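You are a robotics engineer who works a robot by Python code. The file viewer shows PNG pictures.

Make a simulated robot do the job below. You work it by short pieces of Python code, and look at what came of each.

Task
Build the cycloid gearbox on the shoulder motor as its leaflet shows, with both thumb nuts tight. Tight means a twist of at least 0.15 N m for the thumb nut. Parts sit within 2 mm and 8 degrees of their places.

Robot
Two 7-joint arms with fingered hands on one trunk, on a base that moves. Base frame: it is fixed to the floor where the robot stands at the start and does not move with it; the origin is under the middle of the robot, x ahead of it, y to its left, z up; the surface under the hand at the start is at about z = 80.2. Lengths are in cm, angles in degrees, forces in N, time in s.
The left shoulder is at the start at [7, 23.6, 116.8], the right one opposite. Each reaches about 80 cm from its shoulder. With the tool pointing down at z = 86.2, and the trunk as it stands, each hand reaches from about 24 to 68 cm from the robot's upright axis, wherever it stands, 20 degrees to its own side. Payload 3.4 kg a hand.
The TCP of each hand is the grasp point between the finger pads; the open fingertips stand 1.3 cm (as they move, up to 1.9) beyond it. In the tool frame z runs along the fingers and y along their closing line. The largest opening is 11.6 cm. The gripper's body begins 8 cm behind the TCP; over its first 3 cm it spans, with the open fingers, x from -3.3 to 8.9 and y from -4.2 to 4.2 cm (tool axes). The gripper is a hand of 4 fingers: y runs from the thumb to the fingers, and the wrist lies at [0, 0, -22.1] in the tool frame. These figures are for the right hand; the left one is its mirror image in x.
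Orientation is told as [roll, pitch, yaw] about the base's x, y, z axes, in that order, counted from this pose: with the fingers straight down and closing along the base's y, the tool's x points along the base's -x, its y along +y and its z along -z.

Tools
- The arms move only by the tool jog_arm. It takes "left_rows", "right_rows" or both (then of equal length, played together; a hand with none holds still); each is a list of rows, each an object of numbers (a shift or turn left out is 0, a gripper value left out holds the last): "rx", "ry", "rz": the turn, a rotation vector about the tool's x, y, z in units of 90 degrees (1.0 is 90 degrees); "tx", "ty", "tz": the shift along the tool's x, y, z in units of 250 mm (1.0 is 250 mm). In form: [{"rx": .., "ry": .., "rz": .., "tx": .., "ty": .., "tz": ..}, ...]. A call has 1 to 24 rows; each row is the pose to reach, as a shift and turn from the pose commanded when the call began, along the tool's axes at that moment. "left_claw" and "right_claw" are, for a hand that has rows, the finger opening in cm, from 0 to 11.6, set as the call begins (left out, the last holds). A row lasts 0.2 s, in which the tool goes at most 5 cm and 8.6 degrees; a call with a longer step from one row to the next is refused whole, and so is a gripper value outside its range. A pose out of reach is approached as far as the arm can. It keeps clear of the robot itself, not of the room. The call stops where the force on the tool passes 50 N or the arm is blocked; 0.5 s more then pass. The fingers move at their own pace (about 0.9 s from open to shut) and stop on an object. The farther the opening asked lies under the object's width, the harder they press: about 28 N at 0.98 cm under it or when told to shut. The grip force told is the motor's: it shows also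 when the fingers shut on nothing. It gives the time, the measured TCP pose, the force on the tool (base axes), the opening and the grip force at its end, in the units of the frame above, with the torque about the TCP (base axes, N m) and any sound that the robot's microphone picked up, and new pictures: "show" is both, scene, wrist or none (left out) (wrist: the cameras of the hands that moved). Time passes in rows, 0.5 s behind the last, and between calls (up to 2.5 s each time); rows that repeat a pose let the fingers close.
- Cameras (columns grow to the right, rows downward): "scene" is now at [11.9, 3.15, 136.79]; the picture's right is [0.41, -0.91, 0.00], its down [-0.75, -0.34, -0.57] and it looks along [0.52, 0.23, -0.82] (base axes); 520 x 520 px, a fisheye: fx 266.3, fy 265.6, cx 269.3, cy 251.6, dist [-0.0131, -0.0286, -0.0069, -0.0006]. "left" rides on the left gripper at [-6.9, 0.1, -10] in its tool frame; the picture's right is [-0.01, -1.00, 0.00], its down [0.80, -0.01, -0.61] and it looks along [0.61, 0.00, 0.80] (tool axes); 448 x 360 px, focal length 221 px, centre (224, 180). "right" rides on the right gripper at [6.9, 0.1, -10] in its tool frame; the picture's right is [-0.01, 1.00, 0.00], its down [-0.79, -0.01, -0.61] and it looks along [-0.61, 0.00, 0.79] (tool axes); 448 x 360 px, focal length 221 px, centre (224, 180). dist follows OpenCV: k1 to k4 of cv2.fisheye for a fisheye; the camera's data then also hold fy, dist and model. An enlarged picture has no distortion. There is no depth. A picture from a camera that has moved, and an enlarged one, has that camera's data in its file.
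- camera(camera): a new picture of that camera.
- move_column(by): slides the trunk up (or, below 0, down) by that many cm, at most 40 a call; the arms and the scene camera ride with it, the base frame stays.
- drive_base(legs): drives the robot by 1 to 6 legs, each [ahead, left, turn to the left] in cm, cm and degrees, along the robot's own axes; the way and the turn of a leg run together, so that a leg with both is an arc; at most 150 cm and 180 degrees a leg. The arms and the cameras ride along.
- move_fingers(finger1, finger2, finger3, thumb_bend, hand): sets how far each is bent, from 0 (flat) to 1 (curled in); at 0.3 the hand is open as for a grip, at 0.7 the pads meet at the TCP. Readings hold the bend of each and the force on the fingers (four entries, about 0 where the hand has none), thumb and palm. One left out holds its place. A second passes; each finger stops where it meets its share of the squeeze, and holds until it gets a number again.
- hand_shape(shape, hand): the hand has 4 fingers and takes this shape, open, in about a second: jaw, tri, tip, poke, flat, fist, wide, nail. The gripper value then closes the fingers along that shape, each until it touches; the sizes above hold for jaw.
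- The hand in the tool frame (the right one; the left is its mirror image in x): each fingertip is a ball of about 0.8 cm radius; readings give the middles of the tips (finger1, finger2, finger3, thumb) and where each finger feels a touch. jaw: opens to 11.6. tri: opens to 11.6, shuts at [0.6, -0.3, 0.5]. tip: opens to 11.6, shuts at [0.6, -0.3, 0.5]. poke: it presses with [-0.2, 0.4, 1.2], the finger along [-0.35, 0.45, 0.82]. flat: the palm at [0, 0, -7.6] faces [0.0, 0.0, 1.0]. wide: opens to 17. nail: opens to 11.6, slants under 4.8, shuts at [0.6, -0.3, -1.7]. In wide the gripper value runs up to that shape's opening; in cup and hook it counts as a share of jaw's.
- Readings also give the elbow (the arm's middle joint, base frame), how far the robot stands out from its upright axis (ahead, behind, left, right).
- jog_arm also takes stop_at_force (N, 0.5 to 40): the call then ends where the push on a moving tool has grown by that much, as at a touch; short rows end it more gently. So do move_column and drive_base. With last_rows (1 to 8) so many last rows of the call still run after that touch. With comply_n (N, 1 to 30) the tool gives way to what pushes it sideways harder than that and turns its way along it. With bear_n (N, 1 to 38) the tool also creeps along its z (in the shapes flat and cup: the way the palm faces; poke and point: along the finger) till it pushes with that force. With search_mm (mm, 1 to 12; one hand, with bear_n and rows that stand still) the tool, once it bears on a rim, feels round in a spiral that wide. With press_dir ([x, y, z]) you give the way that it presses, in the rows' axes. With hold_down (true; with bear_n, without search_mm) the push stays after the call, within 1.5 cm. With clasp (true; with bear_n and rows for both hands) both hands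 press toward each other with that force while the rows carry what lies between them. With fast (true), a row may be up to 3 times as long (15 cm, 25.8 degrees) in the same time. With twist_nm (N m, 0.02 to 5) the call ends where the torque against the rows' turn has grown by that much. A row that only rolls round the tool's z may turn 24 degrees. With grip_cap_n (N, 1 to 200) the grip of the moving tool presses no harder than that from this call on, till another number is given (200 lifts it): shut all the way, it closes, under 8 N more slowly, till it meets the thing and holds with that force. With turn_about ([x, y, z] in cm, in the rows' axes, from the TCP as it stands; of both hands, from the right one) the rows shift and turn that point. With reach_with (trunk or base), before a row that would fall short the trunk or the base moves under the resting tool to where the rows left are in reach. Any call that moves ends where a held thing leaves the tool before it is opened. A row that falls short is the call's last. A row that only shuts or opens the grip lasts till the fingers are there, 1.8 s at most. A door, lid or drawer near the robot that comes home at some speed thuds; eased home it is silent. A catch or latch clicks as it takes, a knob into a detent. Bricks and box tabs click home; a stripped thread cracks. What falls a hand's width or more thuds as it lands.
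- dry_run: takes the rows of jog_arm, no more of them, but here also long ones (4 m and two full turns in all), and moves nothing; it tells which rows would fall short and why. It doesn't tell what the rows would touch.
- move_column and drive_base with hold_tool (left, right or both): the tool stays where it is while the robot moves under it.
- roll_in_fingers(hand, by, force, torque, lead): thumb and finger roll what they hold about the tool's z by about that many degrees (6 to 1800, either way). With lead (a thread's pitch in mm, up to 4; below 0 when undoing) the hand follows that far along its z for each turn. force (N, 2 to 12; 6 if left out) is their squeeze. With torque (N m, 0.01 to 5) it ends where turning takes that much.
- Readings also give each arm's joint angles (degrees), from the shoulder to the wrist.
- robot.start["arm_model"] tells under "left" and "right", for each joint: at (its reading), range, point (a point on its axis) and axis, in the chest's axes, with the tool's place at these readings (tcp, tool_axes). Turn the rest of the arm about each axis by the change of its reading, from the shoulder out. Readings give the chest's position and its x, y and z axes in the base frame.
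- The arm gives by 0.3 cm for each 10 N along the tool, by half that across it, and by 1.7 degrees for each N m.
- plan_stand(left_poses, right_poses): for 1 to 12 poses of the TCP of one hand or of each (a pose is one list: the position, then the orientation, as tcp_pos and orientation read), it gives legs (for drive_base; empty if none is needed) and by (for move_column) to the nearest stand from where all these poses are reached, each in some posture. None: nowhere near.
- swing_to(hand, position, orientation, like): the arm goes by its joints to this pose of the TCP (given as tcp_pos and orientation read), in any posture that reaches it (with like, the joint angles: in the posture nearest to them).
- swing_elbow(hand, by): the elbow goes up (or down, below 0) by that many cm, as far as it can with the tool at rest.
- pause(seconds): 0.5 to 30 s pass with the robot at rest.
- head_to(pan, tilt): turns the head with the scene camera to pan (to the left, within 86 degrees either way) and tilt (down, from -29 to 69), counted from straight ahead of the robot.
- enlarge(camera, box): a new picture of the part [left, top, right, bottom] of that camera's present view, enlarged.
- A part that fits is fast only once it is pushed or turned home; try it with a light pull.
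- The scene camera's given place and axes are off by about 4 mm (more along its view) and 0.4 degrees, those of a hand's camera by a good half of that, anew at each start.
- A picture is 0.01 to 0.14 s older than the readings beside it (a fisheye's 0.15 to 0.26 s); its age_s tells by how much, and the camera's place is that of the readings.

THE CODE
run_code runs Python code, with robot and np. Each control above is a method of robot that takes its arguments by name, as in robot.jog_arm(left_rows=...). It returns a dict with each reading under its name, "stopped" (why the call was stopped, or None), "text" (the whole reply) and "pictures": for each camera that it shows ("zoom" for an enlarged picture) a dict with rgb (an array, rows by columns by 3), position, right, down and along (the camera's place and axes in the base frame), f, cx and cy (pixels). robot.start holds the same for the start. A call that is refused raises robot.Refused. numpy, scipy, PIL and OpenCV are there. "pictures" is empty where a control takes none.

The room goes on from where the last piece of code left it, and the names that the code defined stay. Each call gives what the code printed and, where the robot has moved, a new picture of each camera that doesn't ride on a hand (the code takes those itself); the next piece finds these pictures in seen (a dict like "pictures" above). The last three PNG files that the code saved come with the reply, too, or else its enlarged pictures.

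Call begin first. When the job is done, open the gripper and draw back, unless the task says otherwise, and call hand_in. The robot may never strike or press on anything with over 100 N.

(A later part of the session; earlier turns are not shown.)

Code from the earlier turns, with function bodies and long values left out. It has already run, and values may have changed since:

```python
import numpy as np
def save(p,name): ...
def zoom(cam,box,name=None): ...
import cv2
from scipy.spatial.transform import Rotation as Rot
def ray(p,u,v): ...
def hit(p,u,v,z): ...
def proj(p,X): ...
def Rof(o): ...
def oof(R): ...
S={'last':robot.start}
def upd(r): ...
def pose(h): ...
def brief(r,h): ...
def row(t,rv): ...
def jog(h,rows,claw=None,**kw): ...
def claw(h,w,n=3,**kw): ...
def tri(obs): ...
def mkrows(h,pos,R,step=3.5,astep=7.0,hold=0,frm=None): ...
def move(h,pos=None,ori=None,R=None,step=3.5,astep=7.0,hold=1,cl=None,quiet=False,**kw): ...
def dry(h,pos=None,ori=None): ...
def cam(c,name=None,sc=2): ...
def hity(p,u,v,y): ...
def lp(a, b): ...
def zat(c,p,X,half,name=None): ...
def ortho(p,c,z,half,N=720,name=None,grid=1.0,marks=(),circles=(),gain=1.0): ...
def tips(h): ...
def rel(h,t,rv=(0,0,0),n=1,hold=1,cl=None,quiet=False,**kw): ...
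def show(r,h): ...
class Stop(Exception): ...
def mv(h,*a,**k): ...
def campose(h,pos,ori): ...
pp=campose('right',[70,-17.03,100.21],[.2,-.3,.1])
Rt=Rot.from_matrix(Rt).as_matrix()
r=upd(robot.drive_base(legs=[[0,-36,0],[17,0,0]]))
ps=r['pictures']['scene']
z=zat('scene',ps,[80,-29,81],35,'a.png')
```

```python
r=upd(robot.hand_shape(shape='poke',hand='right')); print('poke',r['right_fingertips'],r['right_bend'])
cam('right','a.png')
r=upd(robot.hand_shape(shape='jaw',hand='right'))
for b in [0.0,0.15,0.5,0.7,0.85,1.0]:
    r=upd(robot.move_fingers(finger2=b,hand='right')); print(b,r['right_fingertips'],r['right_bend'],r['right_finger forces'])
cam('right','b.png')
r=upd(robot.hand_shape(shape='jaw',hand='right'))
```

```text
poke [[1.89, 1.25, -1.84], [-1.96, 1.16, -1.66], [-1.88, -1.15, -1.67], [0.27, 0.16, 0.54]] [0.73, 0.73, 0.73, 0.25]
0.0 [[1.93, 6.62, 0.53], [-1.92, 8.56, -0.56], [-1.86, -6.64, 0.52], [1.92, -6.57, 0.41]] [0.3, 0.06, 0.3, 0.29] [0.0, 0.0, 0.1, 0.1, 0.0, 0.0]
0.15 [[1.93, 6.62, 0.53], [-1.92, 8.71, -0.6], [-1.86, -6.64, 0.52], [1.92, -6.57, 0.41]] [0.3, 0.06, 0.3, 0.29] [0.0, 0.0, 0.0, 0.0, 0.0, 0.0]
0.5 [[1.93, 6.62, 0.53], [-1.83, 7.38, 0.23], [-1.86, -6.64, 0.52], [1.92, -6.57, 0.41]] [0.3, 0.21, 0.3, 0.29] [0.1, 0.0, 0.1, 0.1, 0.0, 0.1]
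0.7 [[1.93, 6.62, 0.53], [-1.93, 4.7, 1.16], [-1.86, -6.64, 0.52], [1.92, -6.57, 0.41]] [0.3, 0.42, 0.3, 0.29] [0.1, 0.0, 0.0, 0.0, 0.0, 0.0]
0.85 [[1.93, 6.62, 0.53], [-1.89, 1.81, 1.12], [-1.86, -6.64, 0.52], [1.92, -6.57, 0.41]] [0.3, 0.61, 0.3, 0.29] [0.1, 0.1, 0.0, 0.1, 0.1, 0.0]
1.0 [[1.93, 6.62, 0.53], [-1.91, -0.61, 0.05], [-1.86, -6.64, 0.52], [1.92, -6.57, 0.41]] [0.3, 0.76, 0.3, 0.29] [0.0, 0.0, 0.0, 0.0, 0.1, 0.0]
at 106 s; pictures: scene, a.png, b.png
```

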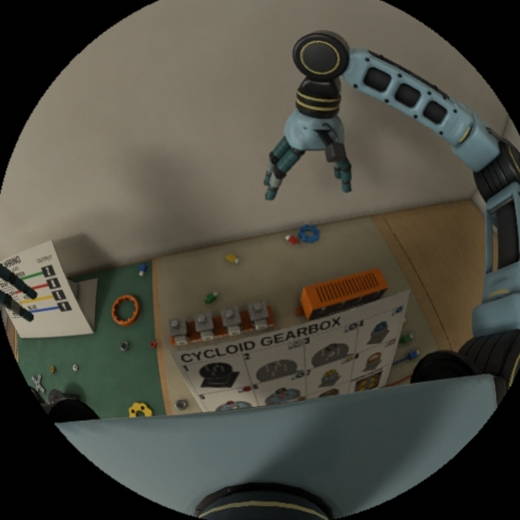

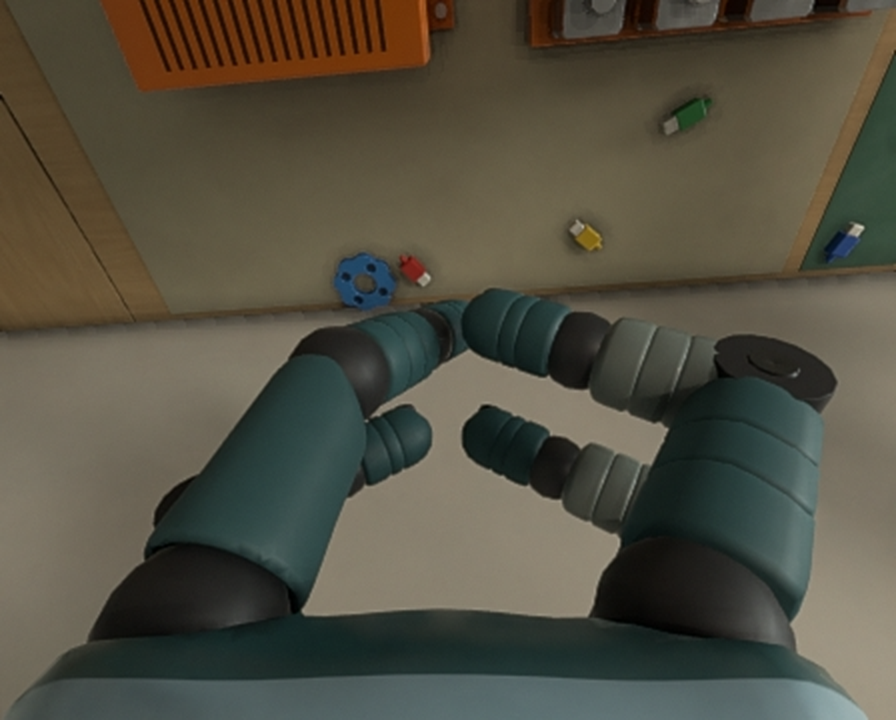

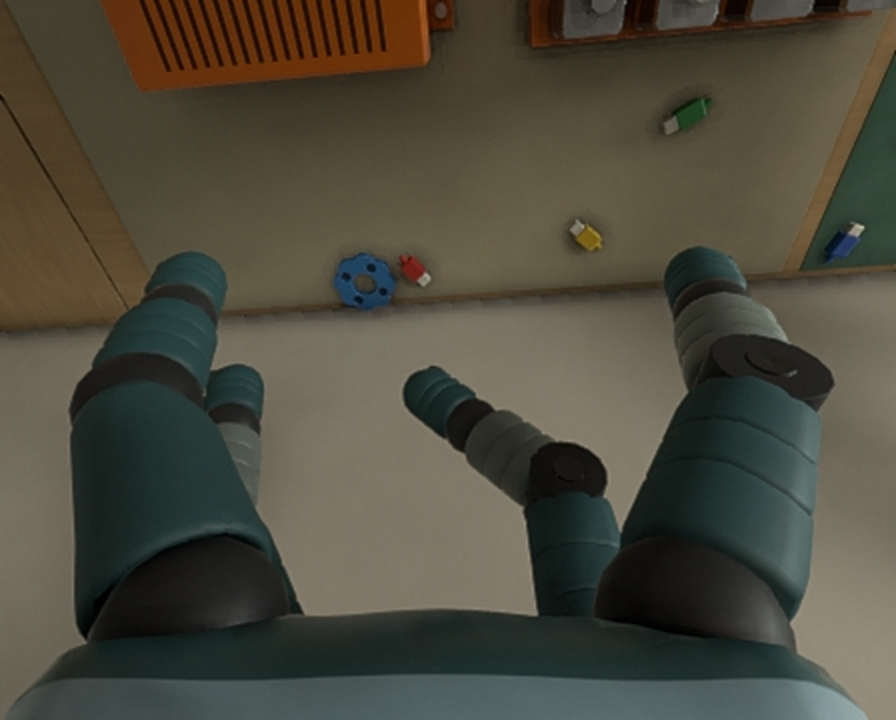

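```python
r=upd(robot.hand_shape(shape='poke',hand='right'))
TP=np.array([0.2,0.16,0.54]); ori=[0,-14,0]; Rp=Rof(ori)
dry('right',np.array([82,-31.3,81.2])-Rp@TP,ori)
r=mv('right',[76,-30,104],ori); print(r['right_elbow'],r['right_joint angles'])
r=mv('right',[78.5,-31.3,92],ori,step=2,stop_at_force=6); print(r['right_elbow'],r['right_joint angles'])
pr=cam('right','a.png')
z=zat('right',pr,[81.5,-30,81],70)
ortho(z,[81,-29],80.9,7,name='b.png',grid=2,gain=1.4)
```

```text
every row is in reach
right fingertips at the last pose, as now bent (base frame): [[79.7, -30.4, 83.0], [83.3, -30.4, 84.1], [83.4, -32.8, 84.1], [81.9, -31.4, 81.2]]
t 109.2 stop None pos [76.1, -30.05, 103.88] ori [0.1, -13.7, 0.2] F [0.0, -0.6, 0.0] T [0.0, 0.01, -0.04] w 0.0 gf 0.0
[47.59, -50.1, 126.45] [94.3, 47.3, -94.9, 94.4, 82.6, -78.6, -42.5]
t 114.6 stop None pos [78.09, -31.38, 92.31] ori [-0.3, -14.1, -0.3] F [1.0, 0.3, 0.2] T [0.02, 0.01, -0.01] w 0.0 gf 0.0
[48.79, -48.68, 121.77] [82.1, 42.9, -99.1, 83.7, 75.1, -64.8, -44.5]
at 115 s; pictures: scene, a.png, b.png
```

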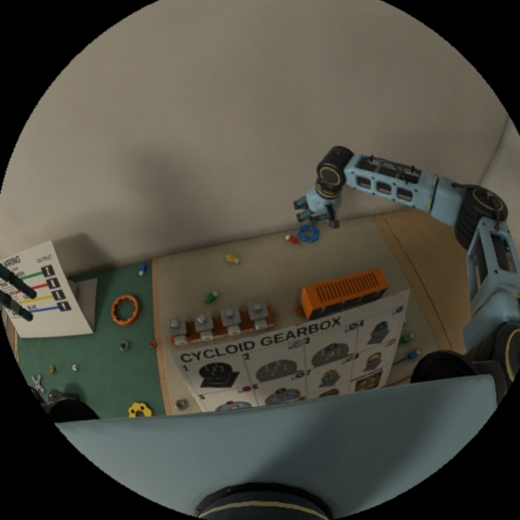

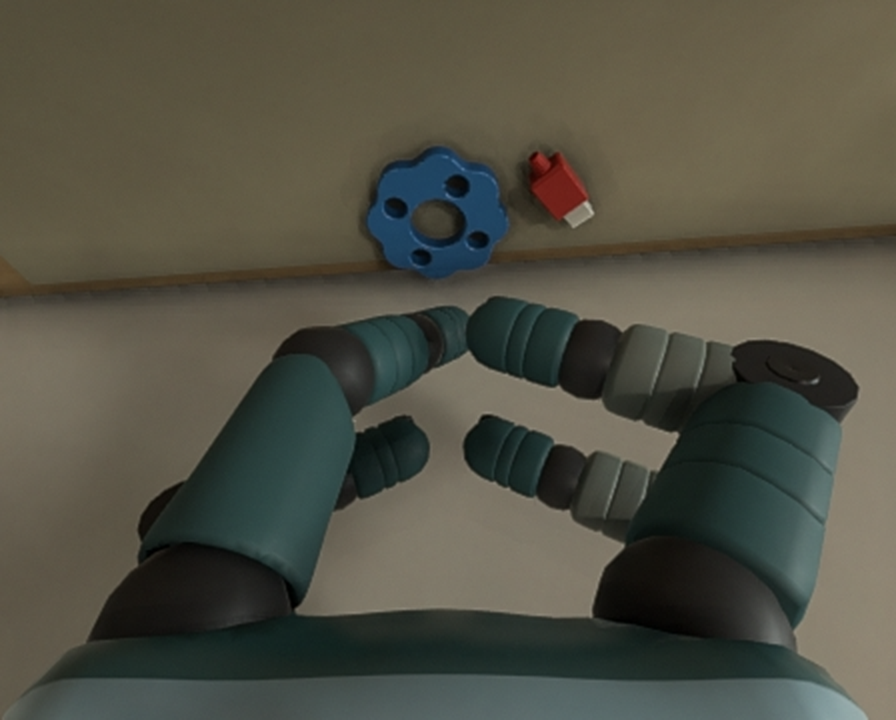

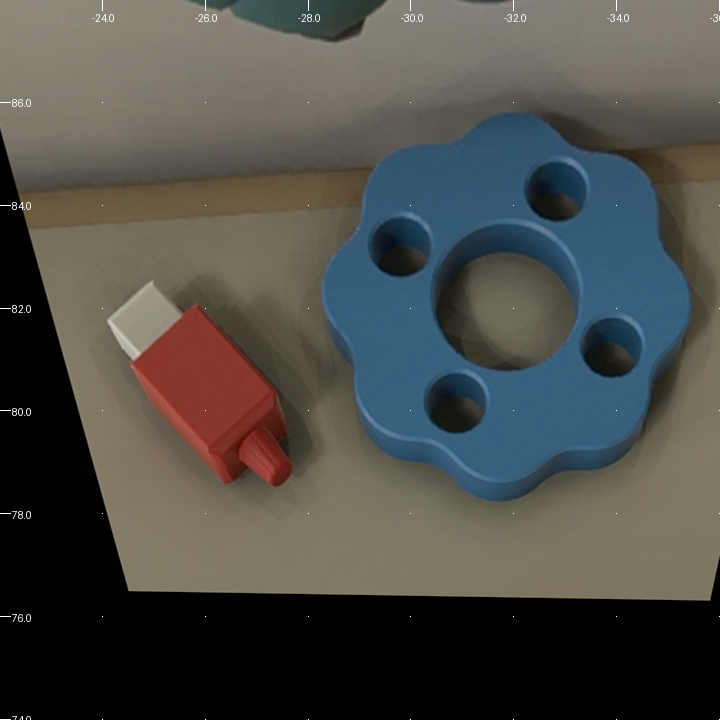

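```python
r=mv('right',np.array([82.0,-31.8,83.2])-Rp@TP,ori,step=1.5,stop_at_force=3); print(r['right_elbow'],tips('right'))
pr=cam('right','a.png')
z=zat('right',pr,[82,-31.8,81],100)
ortho(z,[82,-31],80.9,5,name='b.png',grid=1,gain=1.4,circles=[(*tips('right')[3][:2],.8)])
```

```text
t 119.2 stop None pos [82.47, -32.0, 83.74] ori [0.3, -14.0, 0.0] F [0.1, -0.5, -0.3] T [-0.01, 0.02, 0.0] w 0.0 gf 0.0
[50.97, -42.85, 117.48] [[ 80.08533656 -30.77127432  85.36791691]
 [ 83.74593442 -30.92101047  86.22826705]
 [ 83.86283615 -33.26040243  86.13142074]
 [ 82.39203644 -31.97748701  83.22598167]]
at 119 s; pictures: scene, a.png, b.png
```

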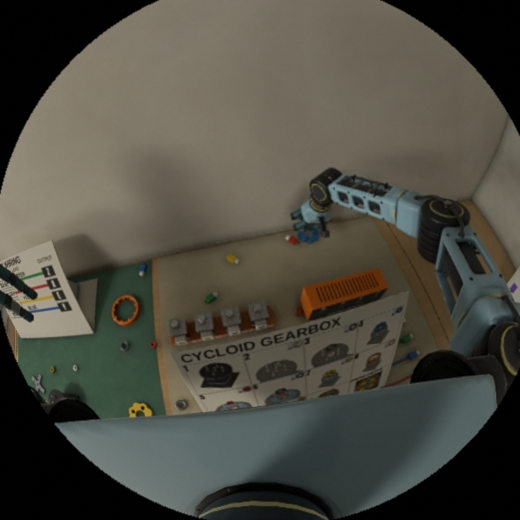

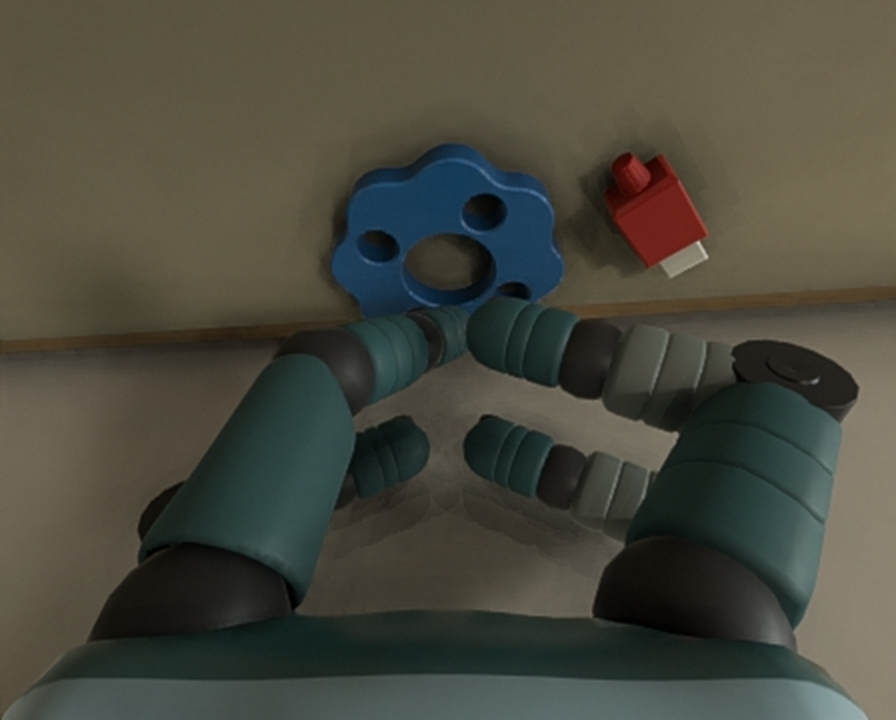

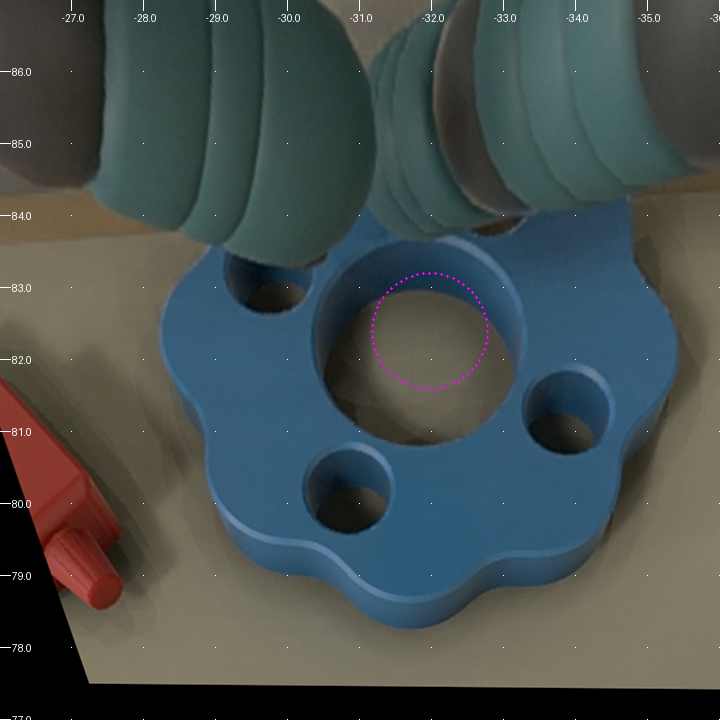

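```python
def relb(h,d,n=None,yaw=0,**kw):
    p,R=pose(h); d=np.array(d,float)
    if n is None: n=int(max(1,np.ceil(np.linalg.norm(d)/1.0),np.ceil(abs(yaw)/7)))
    return rel(h,R.T@d,R.T@np.array([0,0,yaw]),n=n,**kw)
r=relb('right',[-.3,.1,-2.05],n=10,stop_at_force=3); print(tips('right')[3])
r=relb('right',[-2.5,-1.0,0],n=8,stop_at_force=5); print(tips('right')[3])
pr=cam('right','a.png')
```

```text
t 121.7 stop None pos [82.04, -31.82, 81.78] ori [0.3, -14.0, 0.1] F [0.6, -1.6, 2.6] T [-0.03, 0.03, 0.03] w 0.0 gf 0.0
[ 82.04658042 -31.70711007  81.21545367]
t 123.8 stop None pos [79.63, -32.73, 81.75] ori [0.3, -14.2, 0.2] F [0.8, 0.7, 3.6] T [0.06, -0.01, 0.0] w 0.0 gf 0.0
[ 79.6412843  -32.71702853  81.17527885]
at 124 s; pictures: scene, a.png
```

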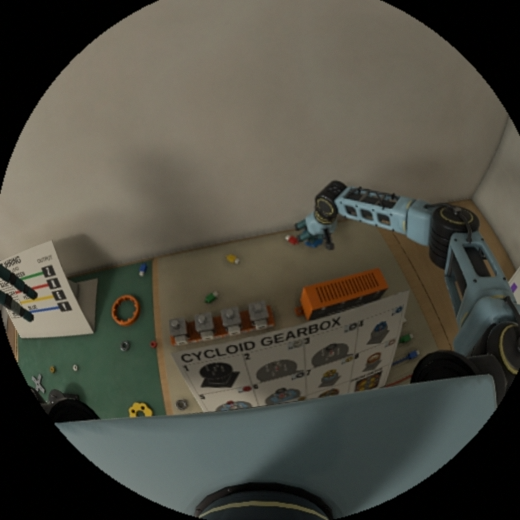

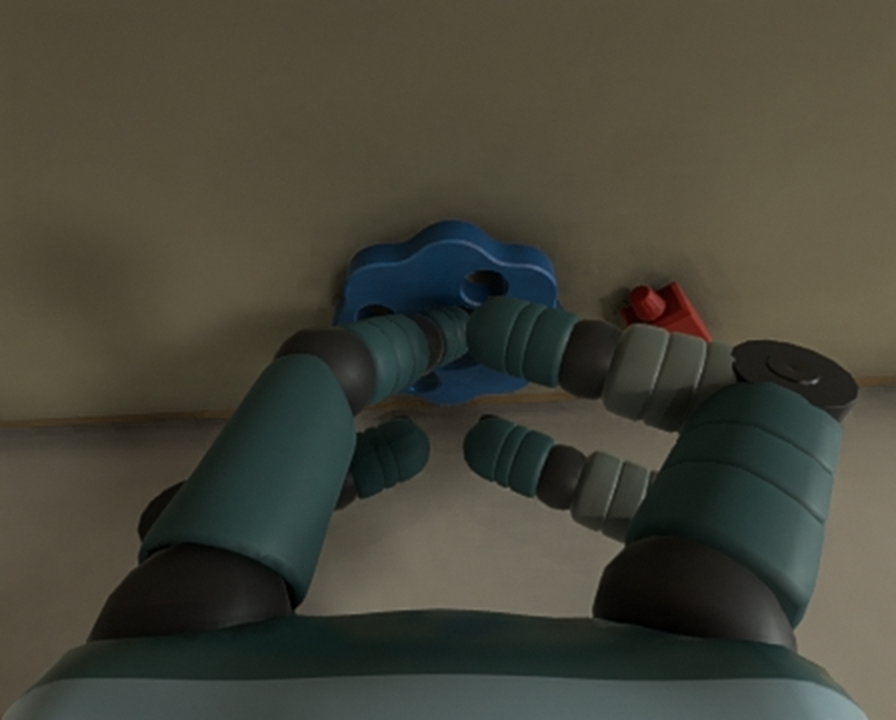

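```python
r=relb('right',[-6.2,-1.3,0.03],n=14,stop_at_force=6); print(tips('right')[3],r['right_elbow'])
r=relb('right',[0.2,0.05,0.3],n=1)
r=relb('right',[0,0,4],n=4)
r=mv('right',[76,-28,92],[0,0,0]); print(r['right_elbow'])
upd(robot.hand_shape(shape='jaw',hand='right'))
pr=cam('right','a.png')
z=zat('right',pr,[77,-30,81],100)
ortho(z,[77,-29],81.0,9,name='b.png',grid=2,gain=1.4)
```

```text
t 127.1 stop None pos [73.49, -34.2, 81.74] ori [0.3, -14.2, 0.1] F [2.7, -0.5, 4.4] T [0.03, -0.05, 0.0] w 0.0 gf 0.1
[ 73.50130693 -34.18704824  81.16527885] [46.31, -50.3, 118.12]
t 128.0 stop None pos [73.58, -34.12, 81.94] ori [0.3, -14.0, 0.1] F [0.0, 0.7, 0.1] T [0.05, -0.02, 0.0] w 0.0 gf 0.0
t 129.3 stop None pos [73.49, -34.2, 86.1] ori [0.3, -14.0, 0.2] F [1.0, 0.5, -0.5] T [0.01, 0.0, -0.02] w 0.0 gf 0.1
t 130.6 stop None pos [76.02, -27.77, 92.01] ori [-0.2, 0.2, 0.0] F [-0.7, -0.1, -1.2] T [-0.01, 0.02, 0.03] w 0.0 gf 0.0
[51.43, -44.35, 121.63]
at 132 s; pictures: scene, a.png, b.png
```

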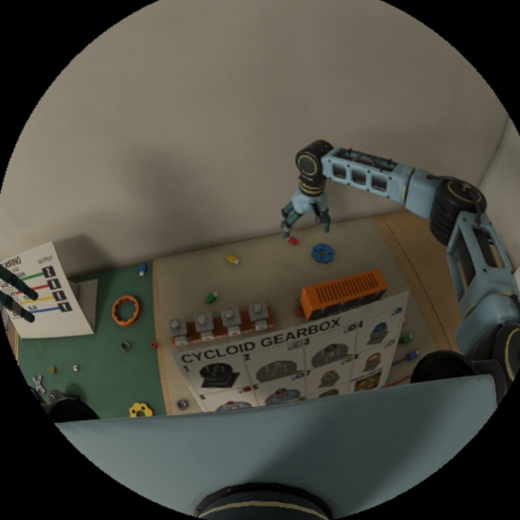

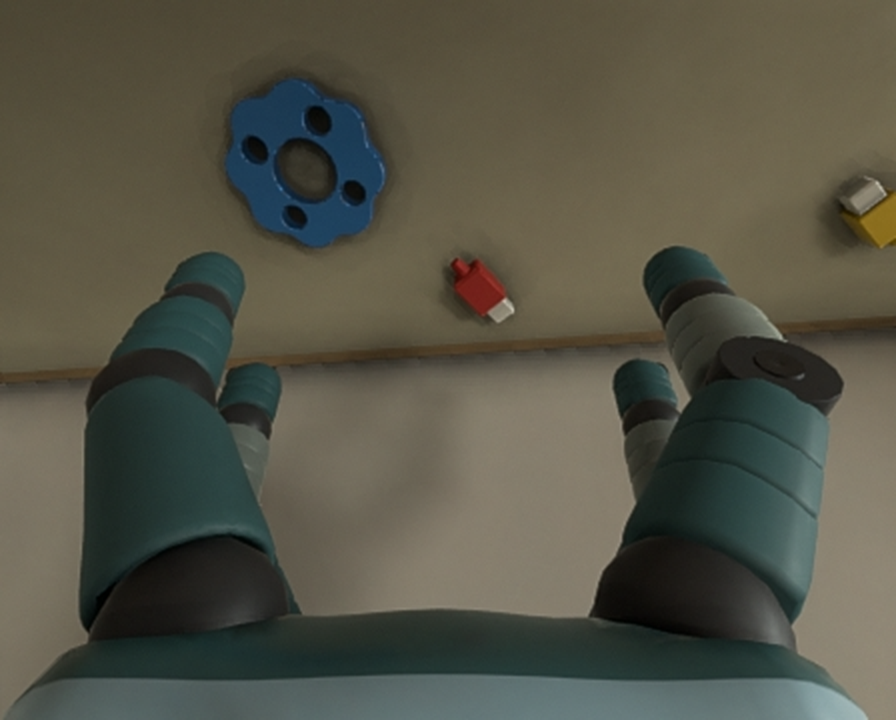

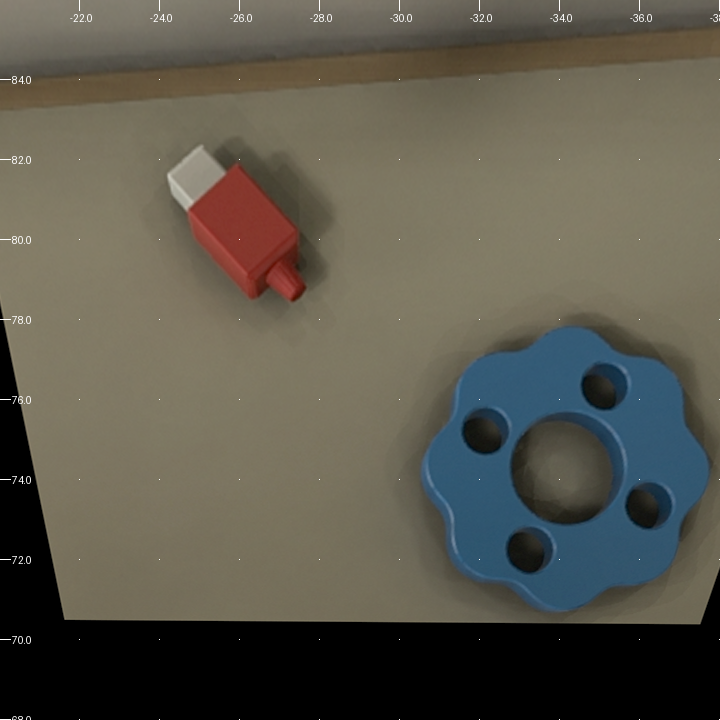

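```python
yaw=36; Rg=Rof([0,0,yaw]); tcp=np.array([80.3,-26.15,0])+1.9*Rg[:,0]
r=mv('right',[76.5,-28,87],[0,0,yaw],cl=3.2); print(r['right_elbow'])
r=mv('right',[tcp[0],tcp[1],83.6],[0,0,yaw],step=1,stop_at_force=3); print(r['right_elbow'],tips('right'))
pr=cam('right','a.png')
z=zat('right',pr,[80,-26,81],100)
ortho(z,[80,-27],81.3,5,name='b.png',grid=1,gain=1.4,circles=[(t[0],t[1],.8) for t in tips('right')])
```

```text
t 133.6 stop None pos [76.59, -28.14, 86.92] ori [-0.3, -0.1, 35.7] F [0.3, 0.4, 0.5] T [0.0, -0.04, -0.01] w 2.99 gf 0.0
[51.29, -42.64, 119.07]
t 135.7 stop None pos [78.51, -27.22, 83.54] ori [0.3, -0.3, 36.1] F [-1.1, -0.2, 0.3] T [0.02, 0.01, -0.03] w 3.13 gf 0.1
[52.21, -38.69, 116.94] [[ 75.58993418 -26.35099775  83.03299831]
 [ 78.68592957 -24.13094137  83.12278833]
 [ 81.45391107 -28.02813469  83.06744743]
 [ 78.40045649 -30.20505277  83.01802283]]
at 136 s; pictures: scene, a.png, b.png
```

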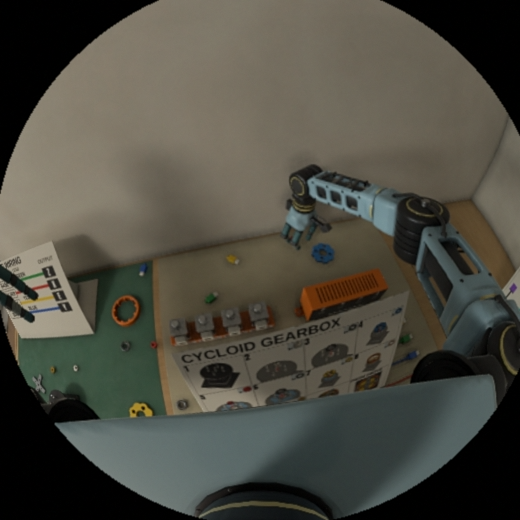

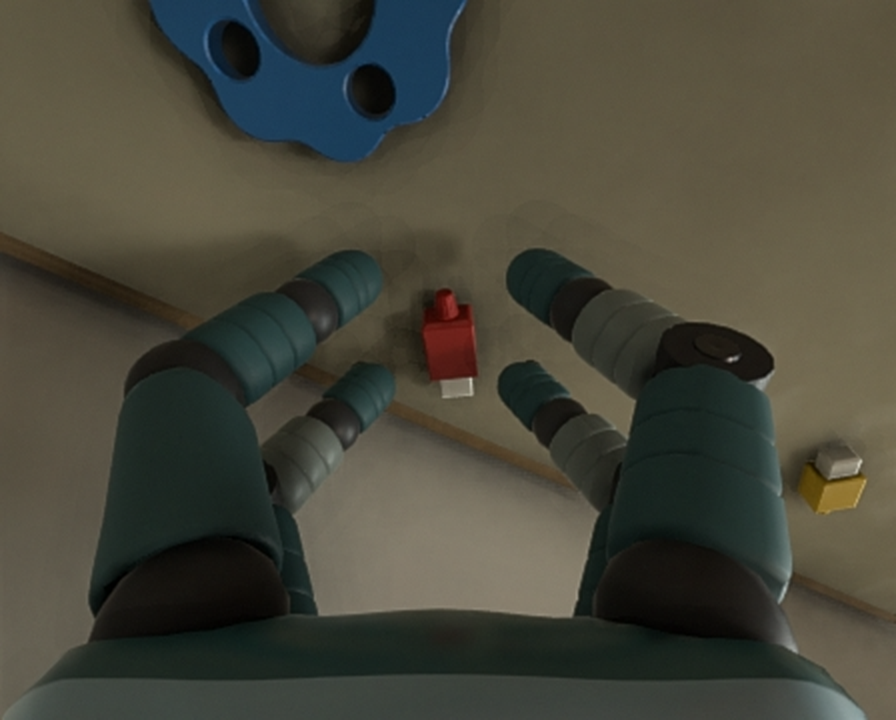

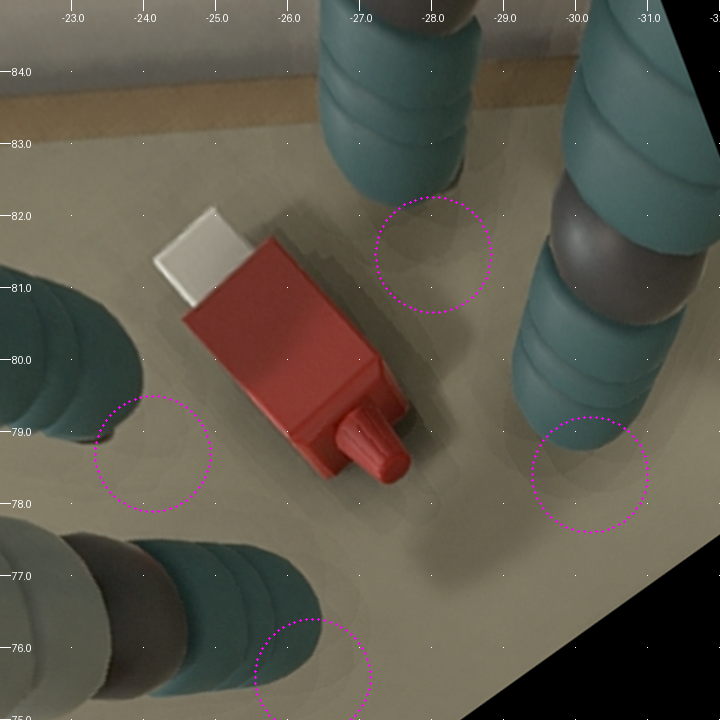

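```python
r=upd(robot.swing_elbow(hand='right',by=3)); print(r['right_elbow']); brief(r,'right')
r=relb('right',[.15,.1,-1.6],n=4,stop_at_force=3)
r=relb('right',[0,0,-.6],n=6,stop_at_force=2)
r=claw('right',0.8,n=6,grip_cap_n=5); show(r,'right')
cam('right','a.png')
r=relb('right',[0,0,.6],n=2,hold=2); show(r,'right')
cam('right','b.png')
```

```text
[53.24, -37.49, 119.87]
t 136.8 stop None pos [78.54, -27.19, 83.53] ori [0.2, -0.4, 36.1] F [0.7, 0.7, -0.5] T [-0.01, -0.01, 0.02] w 3.12 gf 0.1
t 138.2 stop None pos [78.91, -26.92, 81.93] ori [0.2, -0.4, 36.1] F [0.8, 0.1, -0.7] T [0.01, 0.0, -0.05] w 3.12 gf 0.0
t 139.9 stop stopped in row 6 (right hand): the force on the tool changed by as much as was asked; the commanded pose now lies on the row's line, as far along as the tool got pos [79.0, -27.06, 81.63] ori [0.2, -0.3, 36.1] F [0.7, -0.5, -0.2] T [-0.02, -0.01, -0.01] w 3.06 gf 0.0
t: 146.2
right_tcp_pos: [79.01, -27.06, 81.63]
right_orientation: [0.2, -0.4, 36.1]
right_wrist_force: [0.2, 0.6, 0.5]
right_mean force: [-0.04, -0.01, 0.48]
right_torque: [0.03, -0.01, 0.02]
right_grip_width: 1.19
right_gripper_force: 5.1
right_shape: jaw
right_bend: [0.71, 0.66, 0.65, 0.67]
right_finger forces: [0.0, 4.5, 4.6, 0.0, 0.1, 0.1]
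right_fingertips: [[1.85, 0.66, 0.2], [-1.95, 1.4, 0.55], [-1.88, -1.54, 0.41], [1.9, -0.92, 0.27]]
right_touch: [-, [-1.9, 0.8, 0.35], [-1.84, -0.86, 0.44], -]
right_joint angles: [77.0, 14.2, -117.4, 40.9, 105.8, -60.2, -100.9]
right_elbow: [53.18, -36.33, 118.19]
right joints allow a turn about the tool's z of: [280.0, -70.0]
t 147.0 stop None pos [78.77, -27.08, 82.14] ori [0.2, -0.4, 36.1] F [1.4, -0.3, -0.6] T [0.0, -0.03, -0.03] w 1.19 gf 5.3
t: 147.0
right_tcp_pos: [78.77, -27.08, 82.14]
right_orientation: [0.2, -0.4, 36.1]
right_wrist_force: [1.4, -0.3, -0.6]
right_mean force: [-0.31, -0.17, -0.21]
right_torque: [0.0, -0.03, -0.03]
right_grip_width: 1.19
right_gripper_force: 5.3
right_shape: jaw
right_bend: [0.71, 0.66, 0.65, 0.67]
right_finger forces: [0.0, 4.3, 4.4, 0.0, 0.0, 0.1]
right_fingertips: [[1.85, 0.66, 0.2], [-1.95, 1.4, 0.55], [-1.88, -1.54, 0.41], [1.9, -0.92, 0.27]]
right_touch: [-, [-1.98, 0.88, 0.35], [-1.78, -0.92, 0.41], -]
right_joint angles: [77.8, 15.1, -117.4, 42.7, 105.4, -60.4, -100.1]
right_elbow: [53.34, -36.57, 118.43]
right joints allow a turn about the tool's z of: [280.0, -70.0]
at 147 s; pictures: scene, a.png, b.png
```

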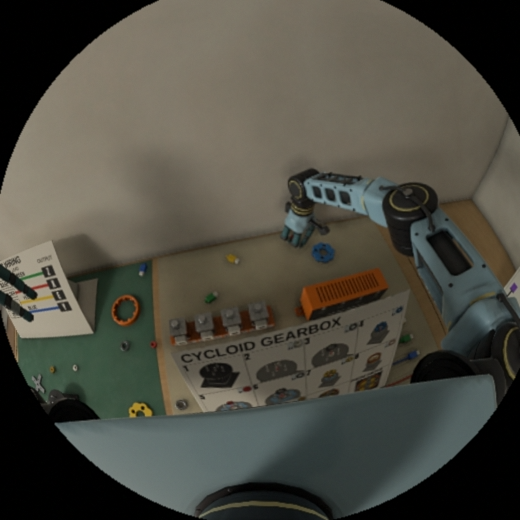

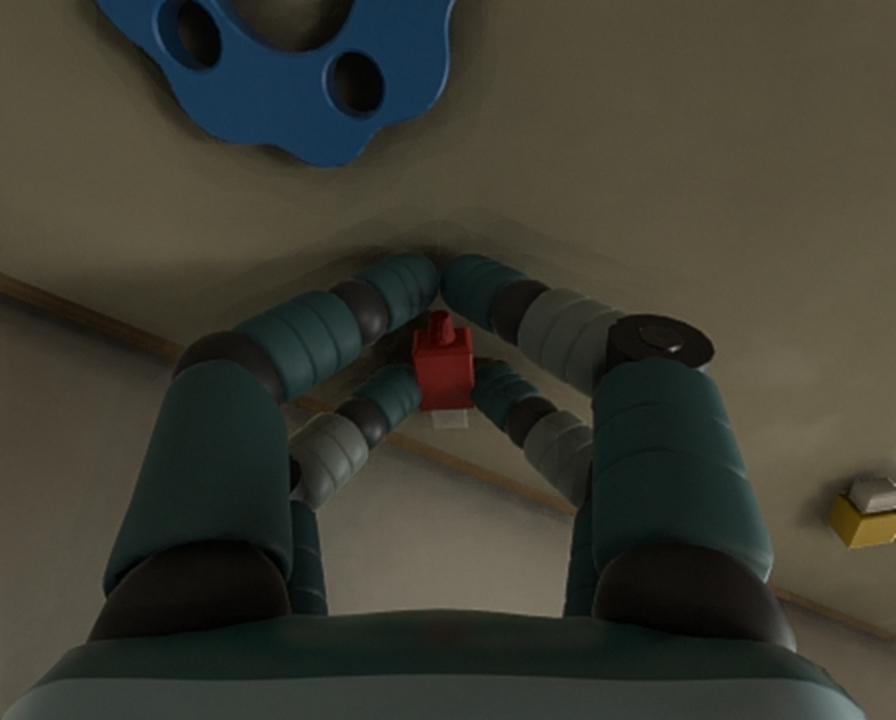

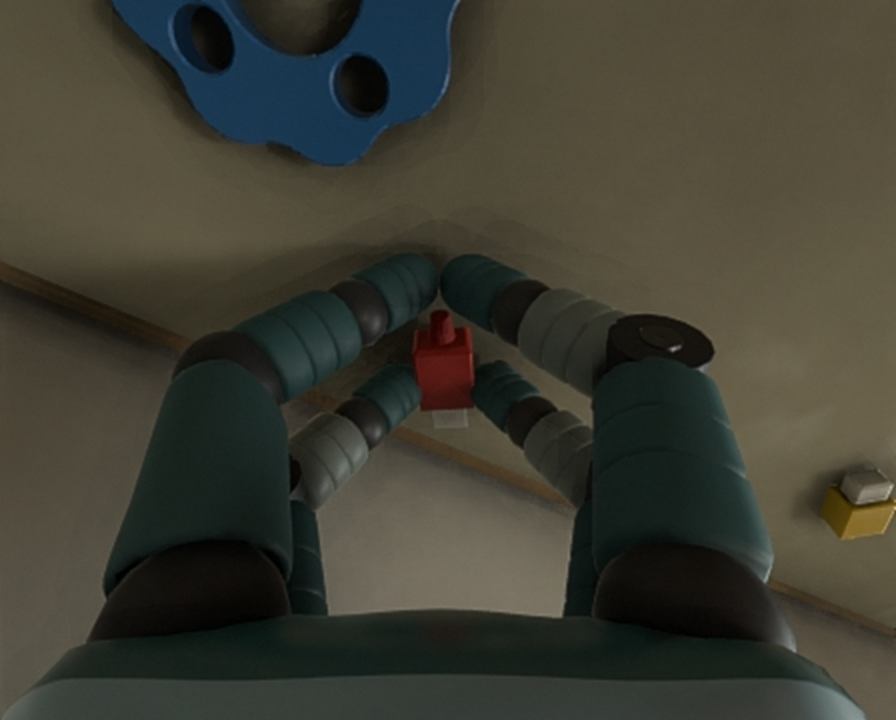

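```python
r=mv('right',[74.25,-25.0,82.25],[0,0,2],step=1,astep=4); print(r['right_elbow'],r['right_finger forces'])
r=relb('right',[0,0,-.8],n=8,stop_at_force=2)
r=claw('right',3.0,n=4)
r=relb('right',[0,0,6],n=4)
r=mv('right',[74.3,-31,90],[0,0,0],cl=8)
pr=cam('right','a.png')
z=zat('right',pr,[75,-30,81],130)
ortho(z,[75,-30],81.0,9,name='b.png',grid=2,gain=1.4,marks=[(78.55,-24.75),(74.39,-25.3)])
```

```text
t 149.4 stop None pos [74.23, -25.03, 82.25] ori [-0.3, 0.0, 2.1] F [-0.7, 0.6, -0.7] T [-0.03, -0.03, -0.05] w 1.19 gf 5.1
[53.2, -39.87, 121.09] [0.0, 4.4, 4.4, 0.0, 0.0, 0.1]
t 151.8 stop stopped in row 9 (right hand): the force on the tool changed by as much as was asked; the commanded pose now lies on the row's line, as far along as the tool got pos [74.38, -25.24, 81.66] ori [-0.3, 0.0, 2.1] F [0.0, 0.1, -0.5] T [-0.03, 0.0, 0.01] w 1.18 gf 5.7
t 154.7 stop None pos [74.22, -24.89, 87.61] ori [-0.3, 0.0, 2.1] F [0.4, -0.3, 0.0] T [-0.02, -0.02, 0.0] w 3.17 gf 0.0
t 155.9 stop None pos [74.18, -31.11, 90.04] ori [0.0, -0.1, 0.0] F [-0.5, -0.3, 0.4] T [0.0, 0.03, -0.02] w 7.85 gf 0.2
at 156 s; pictures: scene, a.png, b.png
```

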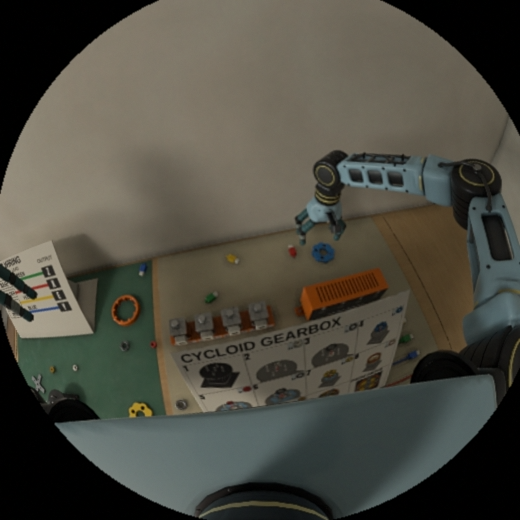

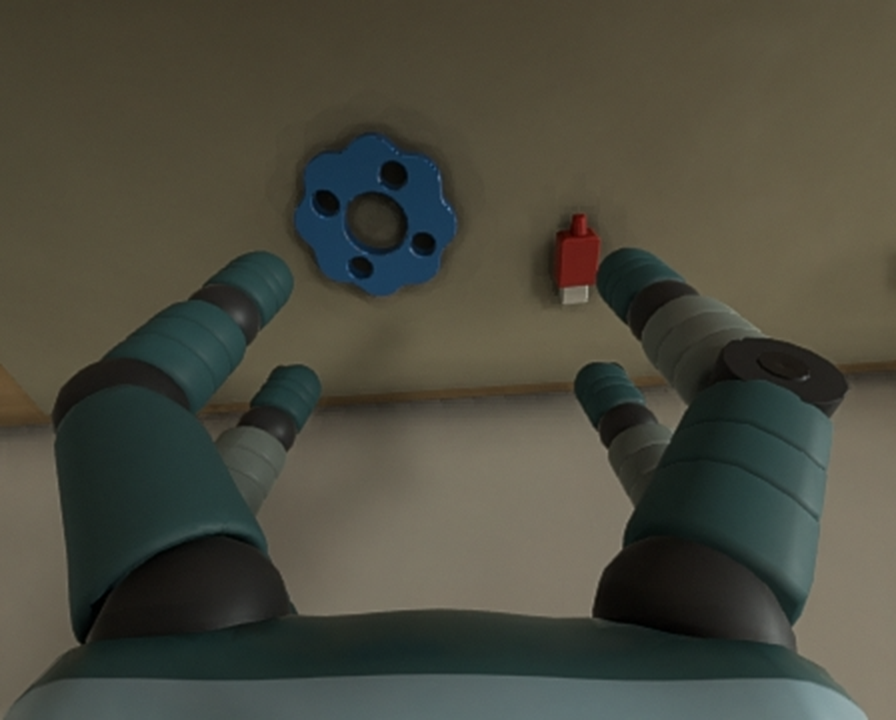

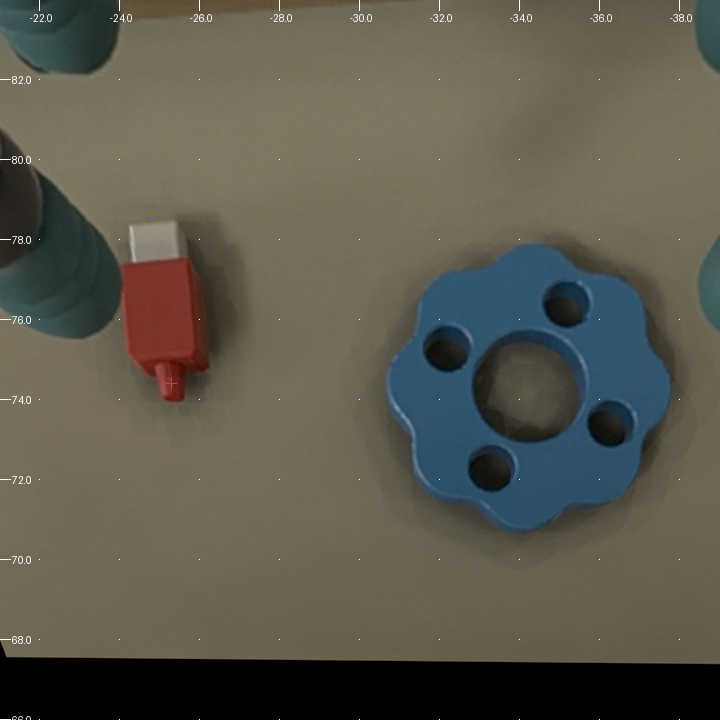

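```python
r=mv('right',[74.3,-34.25,84],[0,0,-1.7],cl=7.0,step=2); print(r['right_elbow'])
r=mv('right',[74.3,-34.25,82.2],[0,0,-1.7],step=1)
r=relb('right',[0,0,-.9],n=9,stop_at_force=2.5)
Z=row([0,0,0],[0,0,0])
r=jog('right',[Z]*5,bear_n=4); brief(r,'right')
r=jog('right',[Z]*8,claw=3.5,grip_cap_n=5,bear_n=4); show(r,'right')
box=[150,90,300,210]
z0=zoom('right',box,'a.png')
r=relb('right',[0,0,.8],n=3,hold=2); show(r,'right')
z1=zoom('right',box,'b.png')
def shift(a,b,rc):
    g=lambda z:cv2.cvtColor(z['rgb'],cv2.COLOR_RGB2GRAY).astype(np.float32)[rc[1]:rc[3],rc[0]:rc[2]]
    W=np.eye(2,3,dtype=np.float32)
    cc,W=cv2.findTransformECC(g(a),g(b),W,cv2.MOTION_TRANSLATION,(3,100,1e-5),None,3)
    return np.round(W[:,2],2),round(cc,3)
for i in range(3):
    r=upd(robot.pause(seconds=5)); z2=zoom('right',box,'c.png'); print(r['right_grip_width'],r['right_finger forces'],shift(z1,z2,[110,80,340,300]))
```

```text
t 157.4 stop None pos [74.42, -34.38, 84.2] ori [0.3, 0.3, -1.6] F [0.8, 0.1, -0.5] T [0.0, 0.01, -0.01] w 6.88 gf 0.0
[50.94, -45.27, 122.79]
t 158.5 stop None pos [74.56, -34.09, 81.91] ori [-0.1, 0.0, -1.7] F [0.9, -0.5, 1.0] T [0.03, -0.03, 0.02] w 6.88 gf 0.0
t 160.4 stop stopped in row 7 (right hand): the force on the tool changed by as much as was asked; the commanded pose now lies on the row's line, as far along as the tool got pos [74.27, -34.18, 81.55] ori [0.0, 0.0, -1.7] F [-0.4, -0.9, 0.1] T [0.04, -0.01, -0.02] w 6.88 gf 0.0
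t 161.5 stop None pos [74.27, -34.15, 81.54] ori [0.0, 0.0, -1.7] F [1.0, -0.2, 4.3] T [0.05, 0.04, 0.0] w 6.9 gf 0.0
t: 163.3
right_tcp_pos: [74.43, -34.2, 81.61]
right_orientation: [0.0, -0.1, -1.7]
right_wrist_force: [-0.2, 0.5, 4.2]
right_mean force: [-0.15, 0.43, 4.51]
right_torque: [0.08, -0.02, 0.01]
right_grip_width: 5.23
right_gripper_force: 4.5
right_shape: jaw
right_bend: [0.51, 0.52, 0.52, 0.52]
right_finger forces: [5.8, 5.1, 4.8, 0.0, 4.5, 0.0]
right_fingertips: [[1.95, 3.54, 0.49], [-1.99, 3.37, 0.52], [-1.9, -3.36, 0.5], [1.93, -3.37, 0.46]]
right_touch: [[1.89, 3.3, 0.73], [-1.7, 2.96, 0.61], [-1.74, -3.02, 0.68], [1.7, -2.82, 0.44]]
right_joint angles: [82.7, 32.1, -122.5, 64.5, 101.1, -54.3, -58.1]
right_elbow: [51.09, -44.35, 120.62]
right joints allow a turn about the tool's z of: [230.0, -110.0]
t 164.6 stop None pos [74.32, -34.08, 82.19] ori [-0.1, 0.0, -1.7] F [-0.5, 0.4, 0.0] T [-0.01, -0.01, 0.01] w 5.23 gf 4.7
t: 164.6
right_tcp_pos: [74.32, -34.08, 82.19]
right_orientation: [-0.1, 0.0, -1.7]
right_wrist_force: [-0.5, 0.4, 0.0]
right_mean force: [0.11, -0.1, -0.41]
right_torque: [-0.01, -0.01, 0.01]
right_grip_width: 5.23
right_gripper_force: 4.7
right_shape: jaw
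right_bend: [0.51, 0.52, 0.52, 0.52]
right_finger forces: [3.9, 4.4, 3.7, 0.0, 4.6, 0.0]
right_fingertips: [[1.95, 3.54, 0.49], [-1.99, 3.37, 0.52], [-1.9, -3.36, 0.5], [1.93, -3.37, 0.46]]
right_touch: [[1.82, 2.95, 0.55], [-1.64, 2.78, 0.47], [-1.73, -2.82, 0.48], [1.63, -2.79, 0.45]]
right_joint angles: [83.7, 32.8, -122.4, 66.0, 100.7, -55.0, -57.4]
right_elbow: [50.91, -44.79, 121.2]
right joints allow a turn about the tool's z of: [230.0, -110.0]
5.23 [3.9, 4.4, 3.7, 0.1, 4.6, 0.0] (array([-0.  ,  0.01], dtype=float32), 0.999)
5.23 [3.9, 4.4, 3.7, 0.0, 4.6, 0.0] (array([-0.01,  0.  ], dtype=float32), 0.999)
5.23 [4.1, 4.3, 3.7, 0.1, 4.7, 0.1] (array([-0.22,  0.05], dtype=float32), 0.996)
at 180 s; pictures: scene, a.png, b.png, c.png
```

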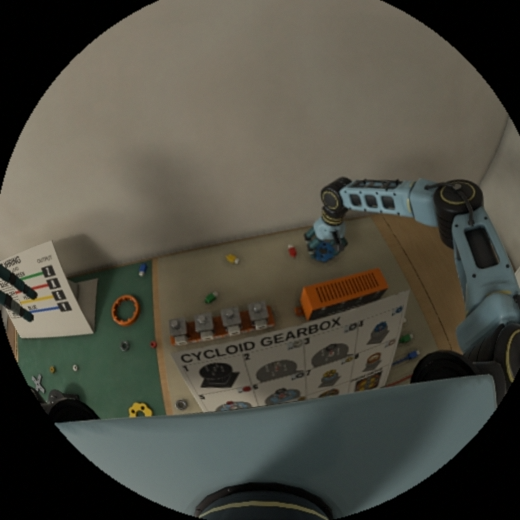

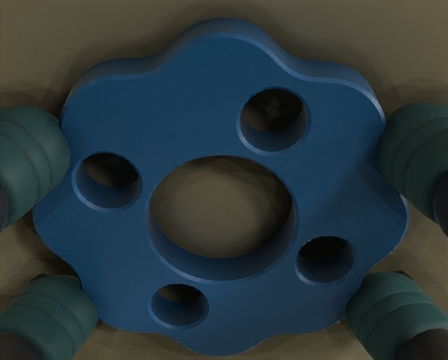

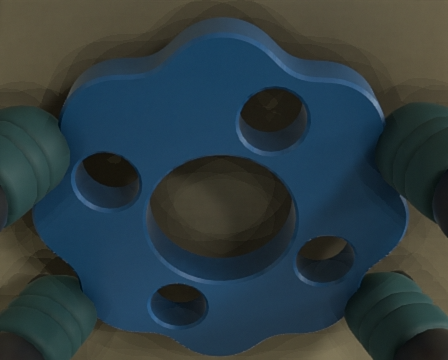

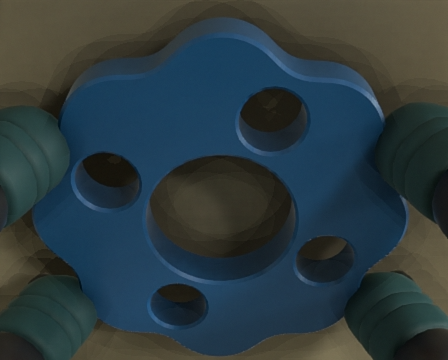

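```python
def chk():
    r=S['last']; z2=zoom('right',box,'c.png'); s=shift(z1,z2,[110,80,340,300]); print(r['right_grip_width'],r['right_finger forces'],s,r['right_elbow'])
    if np.abs(s[0]).max()>3: raise Stop('slip')
r=mv('right',[69.5,-34,82.5],[0,0,-1.7],step=1); chk()
r=mv('right',[69.5,-24,83.2],[0,0,-1.7],step=1); chk()
r=mv('right',[70.5,-14,83.8],[0,0,-1.7],step=1); chk()
```

```text
t 181.4 stop None pos [69.61, -34.01, 82.3] ori [-0.1, 0.0, -1.7] F [-0.6, -0.5, -0.2] T [0.02, -0.01, 0.0] w 5.23 gf 4.8
5.23 [4.2, 4.4, 3.9, 0.0, 4.6, 0.0] (array([-0.46,  0.01], dtype=float32), 0.956) [48.97, -48.3, 122.78]
t 184.5 stop None pos [69.43, -24.16, 83.41] ori [-0.1, 0.0, -1.7] F [0.7, 0.1, -1.1] T [-0.01, 0.04, 0.01] w 5.23 gf 5.3
5.23 [4.1, 4.4, 3.8, 0.1, 4.5, 0.0] (array([-0.23, -0.03], dtype=float32), 0.768) [51.73, -43.32, 122.2]
t 187.5 stop None pos [70.72, -13.71, 83.65] ori [-0.1, 0.0, -1.7] F [0.7, -0.3, -0.3] T [-0.01, 0.02, 0.02] w 5.23 gf 4.8
5.23 [4.1, 4.3, 3.8, 0.0, 4.7, 0.0] (array([-0.13, -0.16], dtype=float32), 0.68) [54.18, -35.04, 120.63]
at 188 s; pictures: scene, c.png
```

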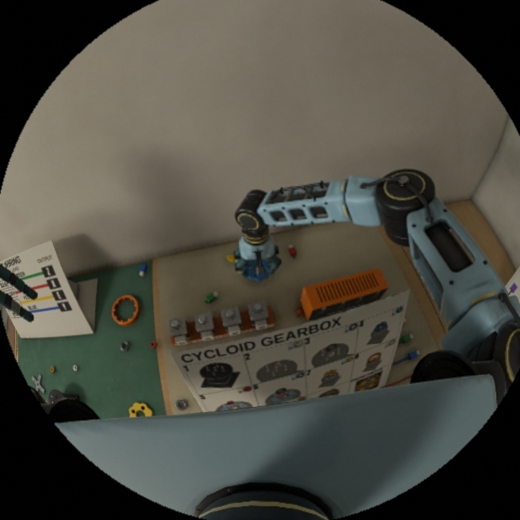

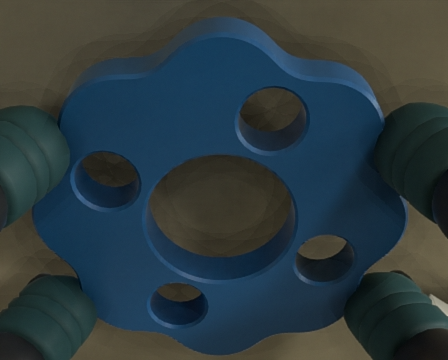

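```python
def drive(legs,**k):
    r=upd(robot.drive_base(legs=legs,**k)); print('base',r['robot x, y, heading'],r['stopped'],'L',r['left_tcp_pos'],'R',r['right_tcp_pos'])
    if r['stopped']: raise Stop(r['stopped'])
    return r
r=drive([[0,12,0]]); chk()
r=drive([[0,21,0]]); chk()
```

```text
base [20.3, 3.68, -0.7] None L [46.83, 41.96, 120.57] R [70.78, -1.63, 83.63]
5.23 [4.0, 4.4, 3.8, 0.0, 4.8, 0.0] (array([-0.2 , -0.16], dtype=float32), 0.609) [53.94, -22.72, 120.82]
base [20.57, 24.25, -0.4] None L [46.91, 62.67, 120.74] R [70.94, 19.17, 83.7]
5.23 [4.1, 4.4, 3.8, 0.0, 4.7, 0.0] (array([-1.51, -0.59], dtype=float32), 0.804) [54.42, -1.85, 120.62]
at 192 s; pictures: scene, c.png
```

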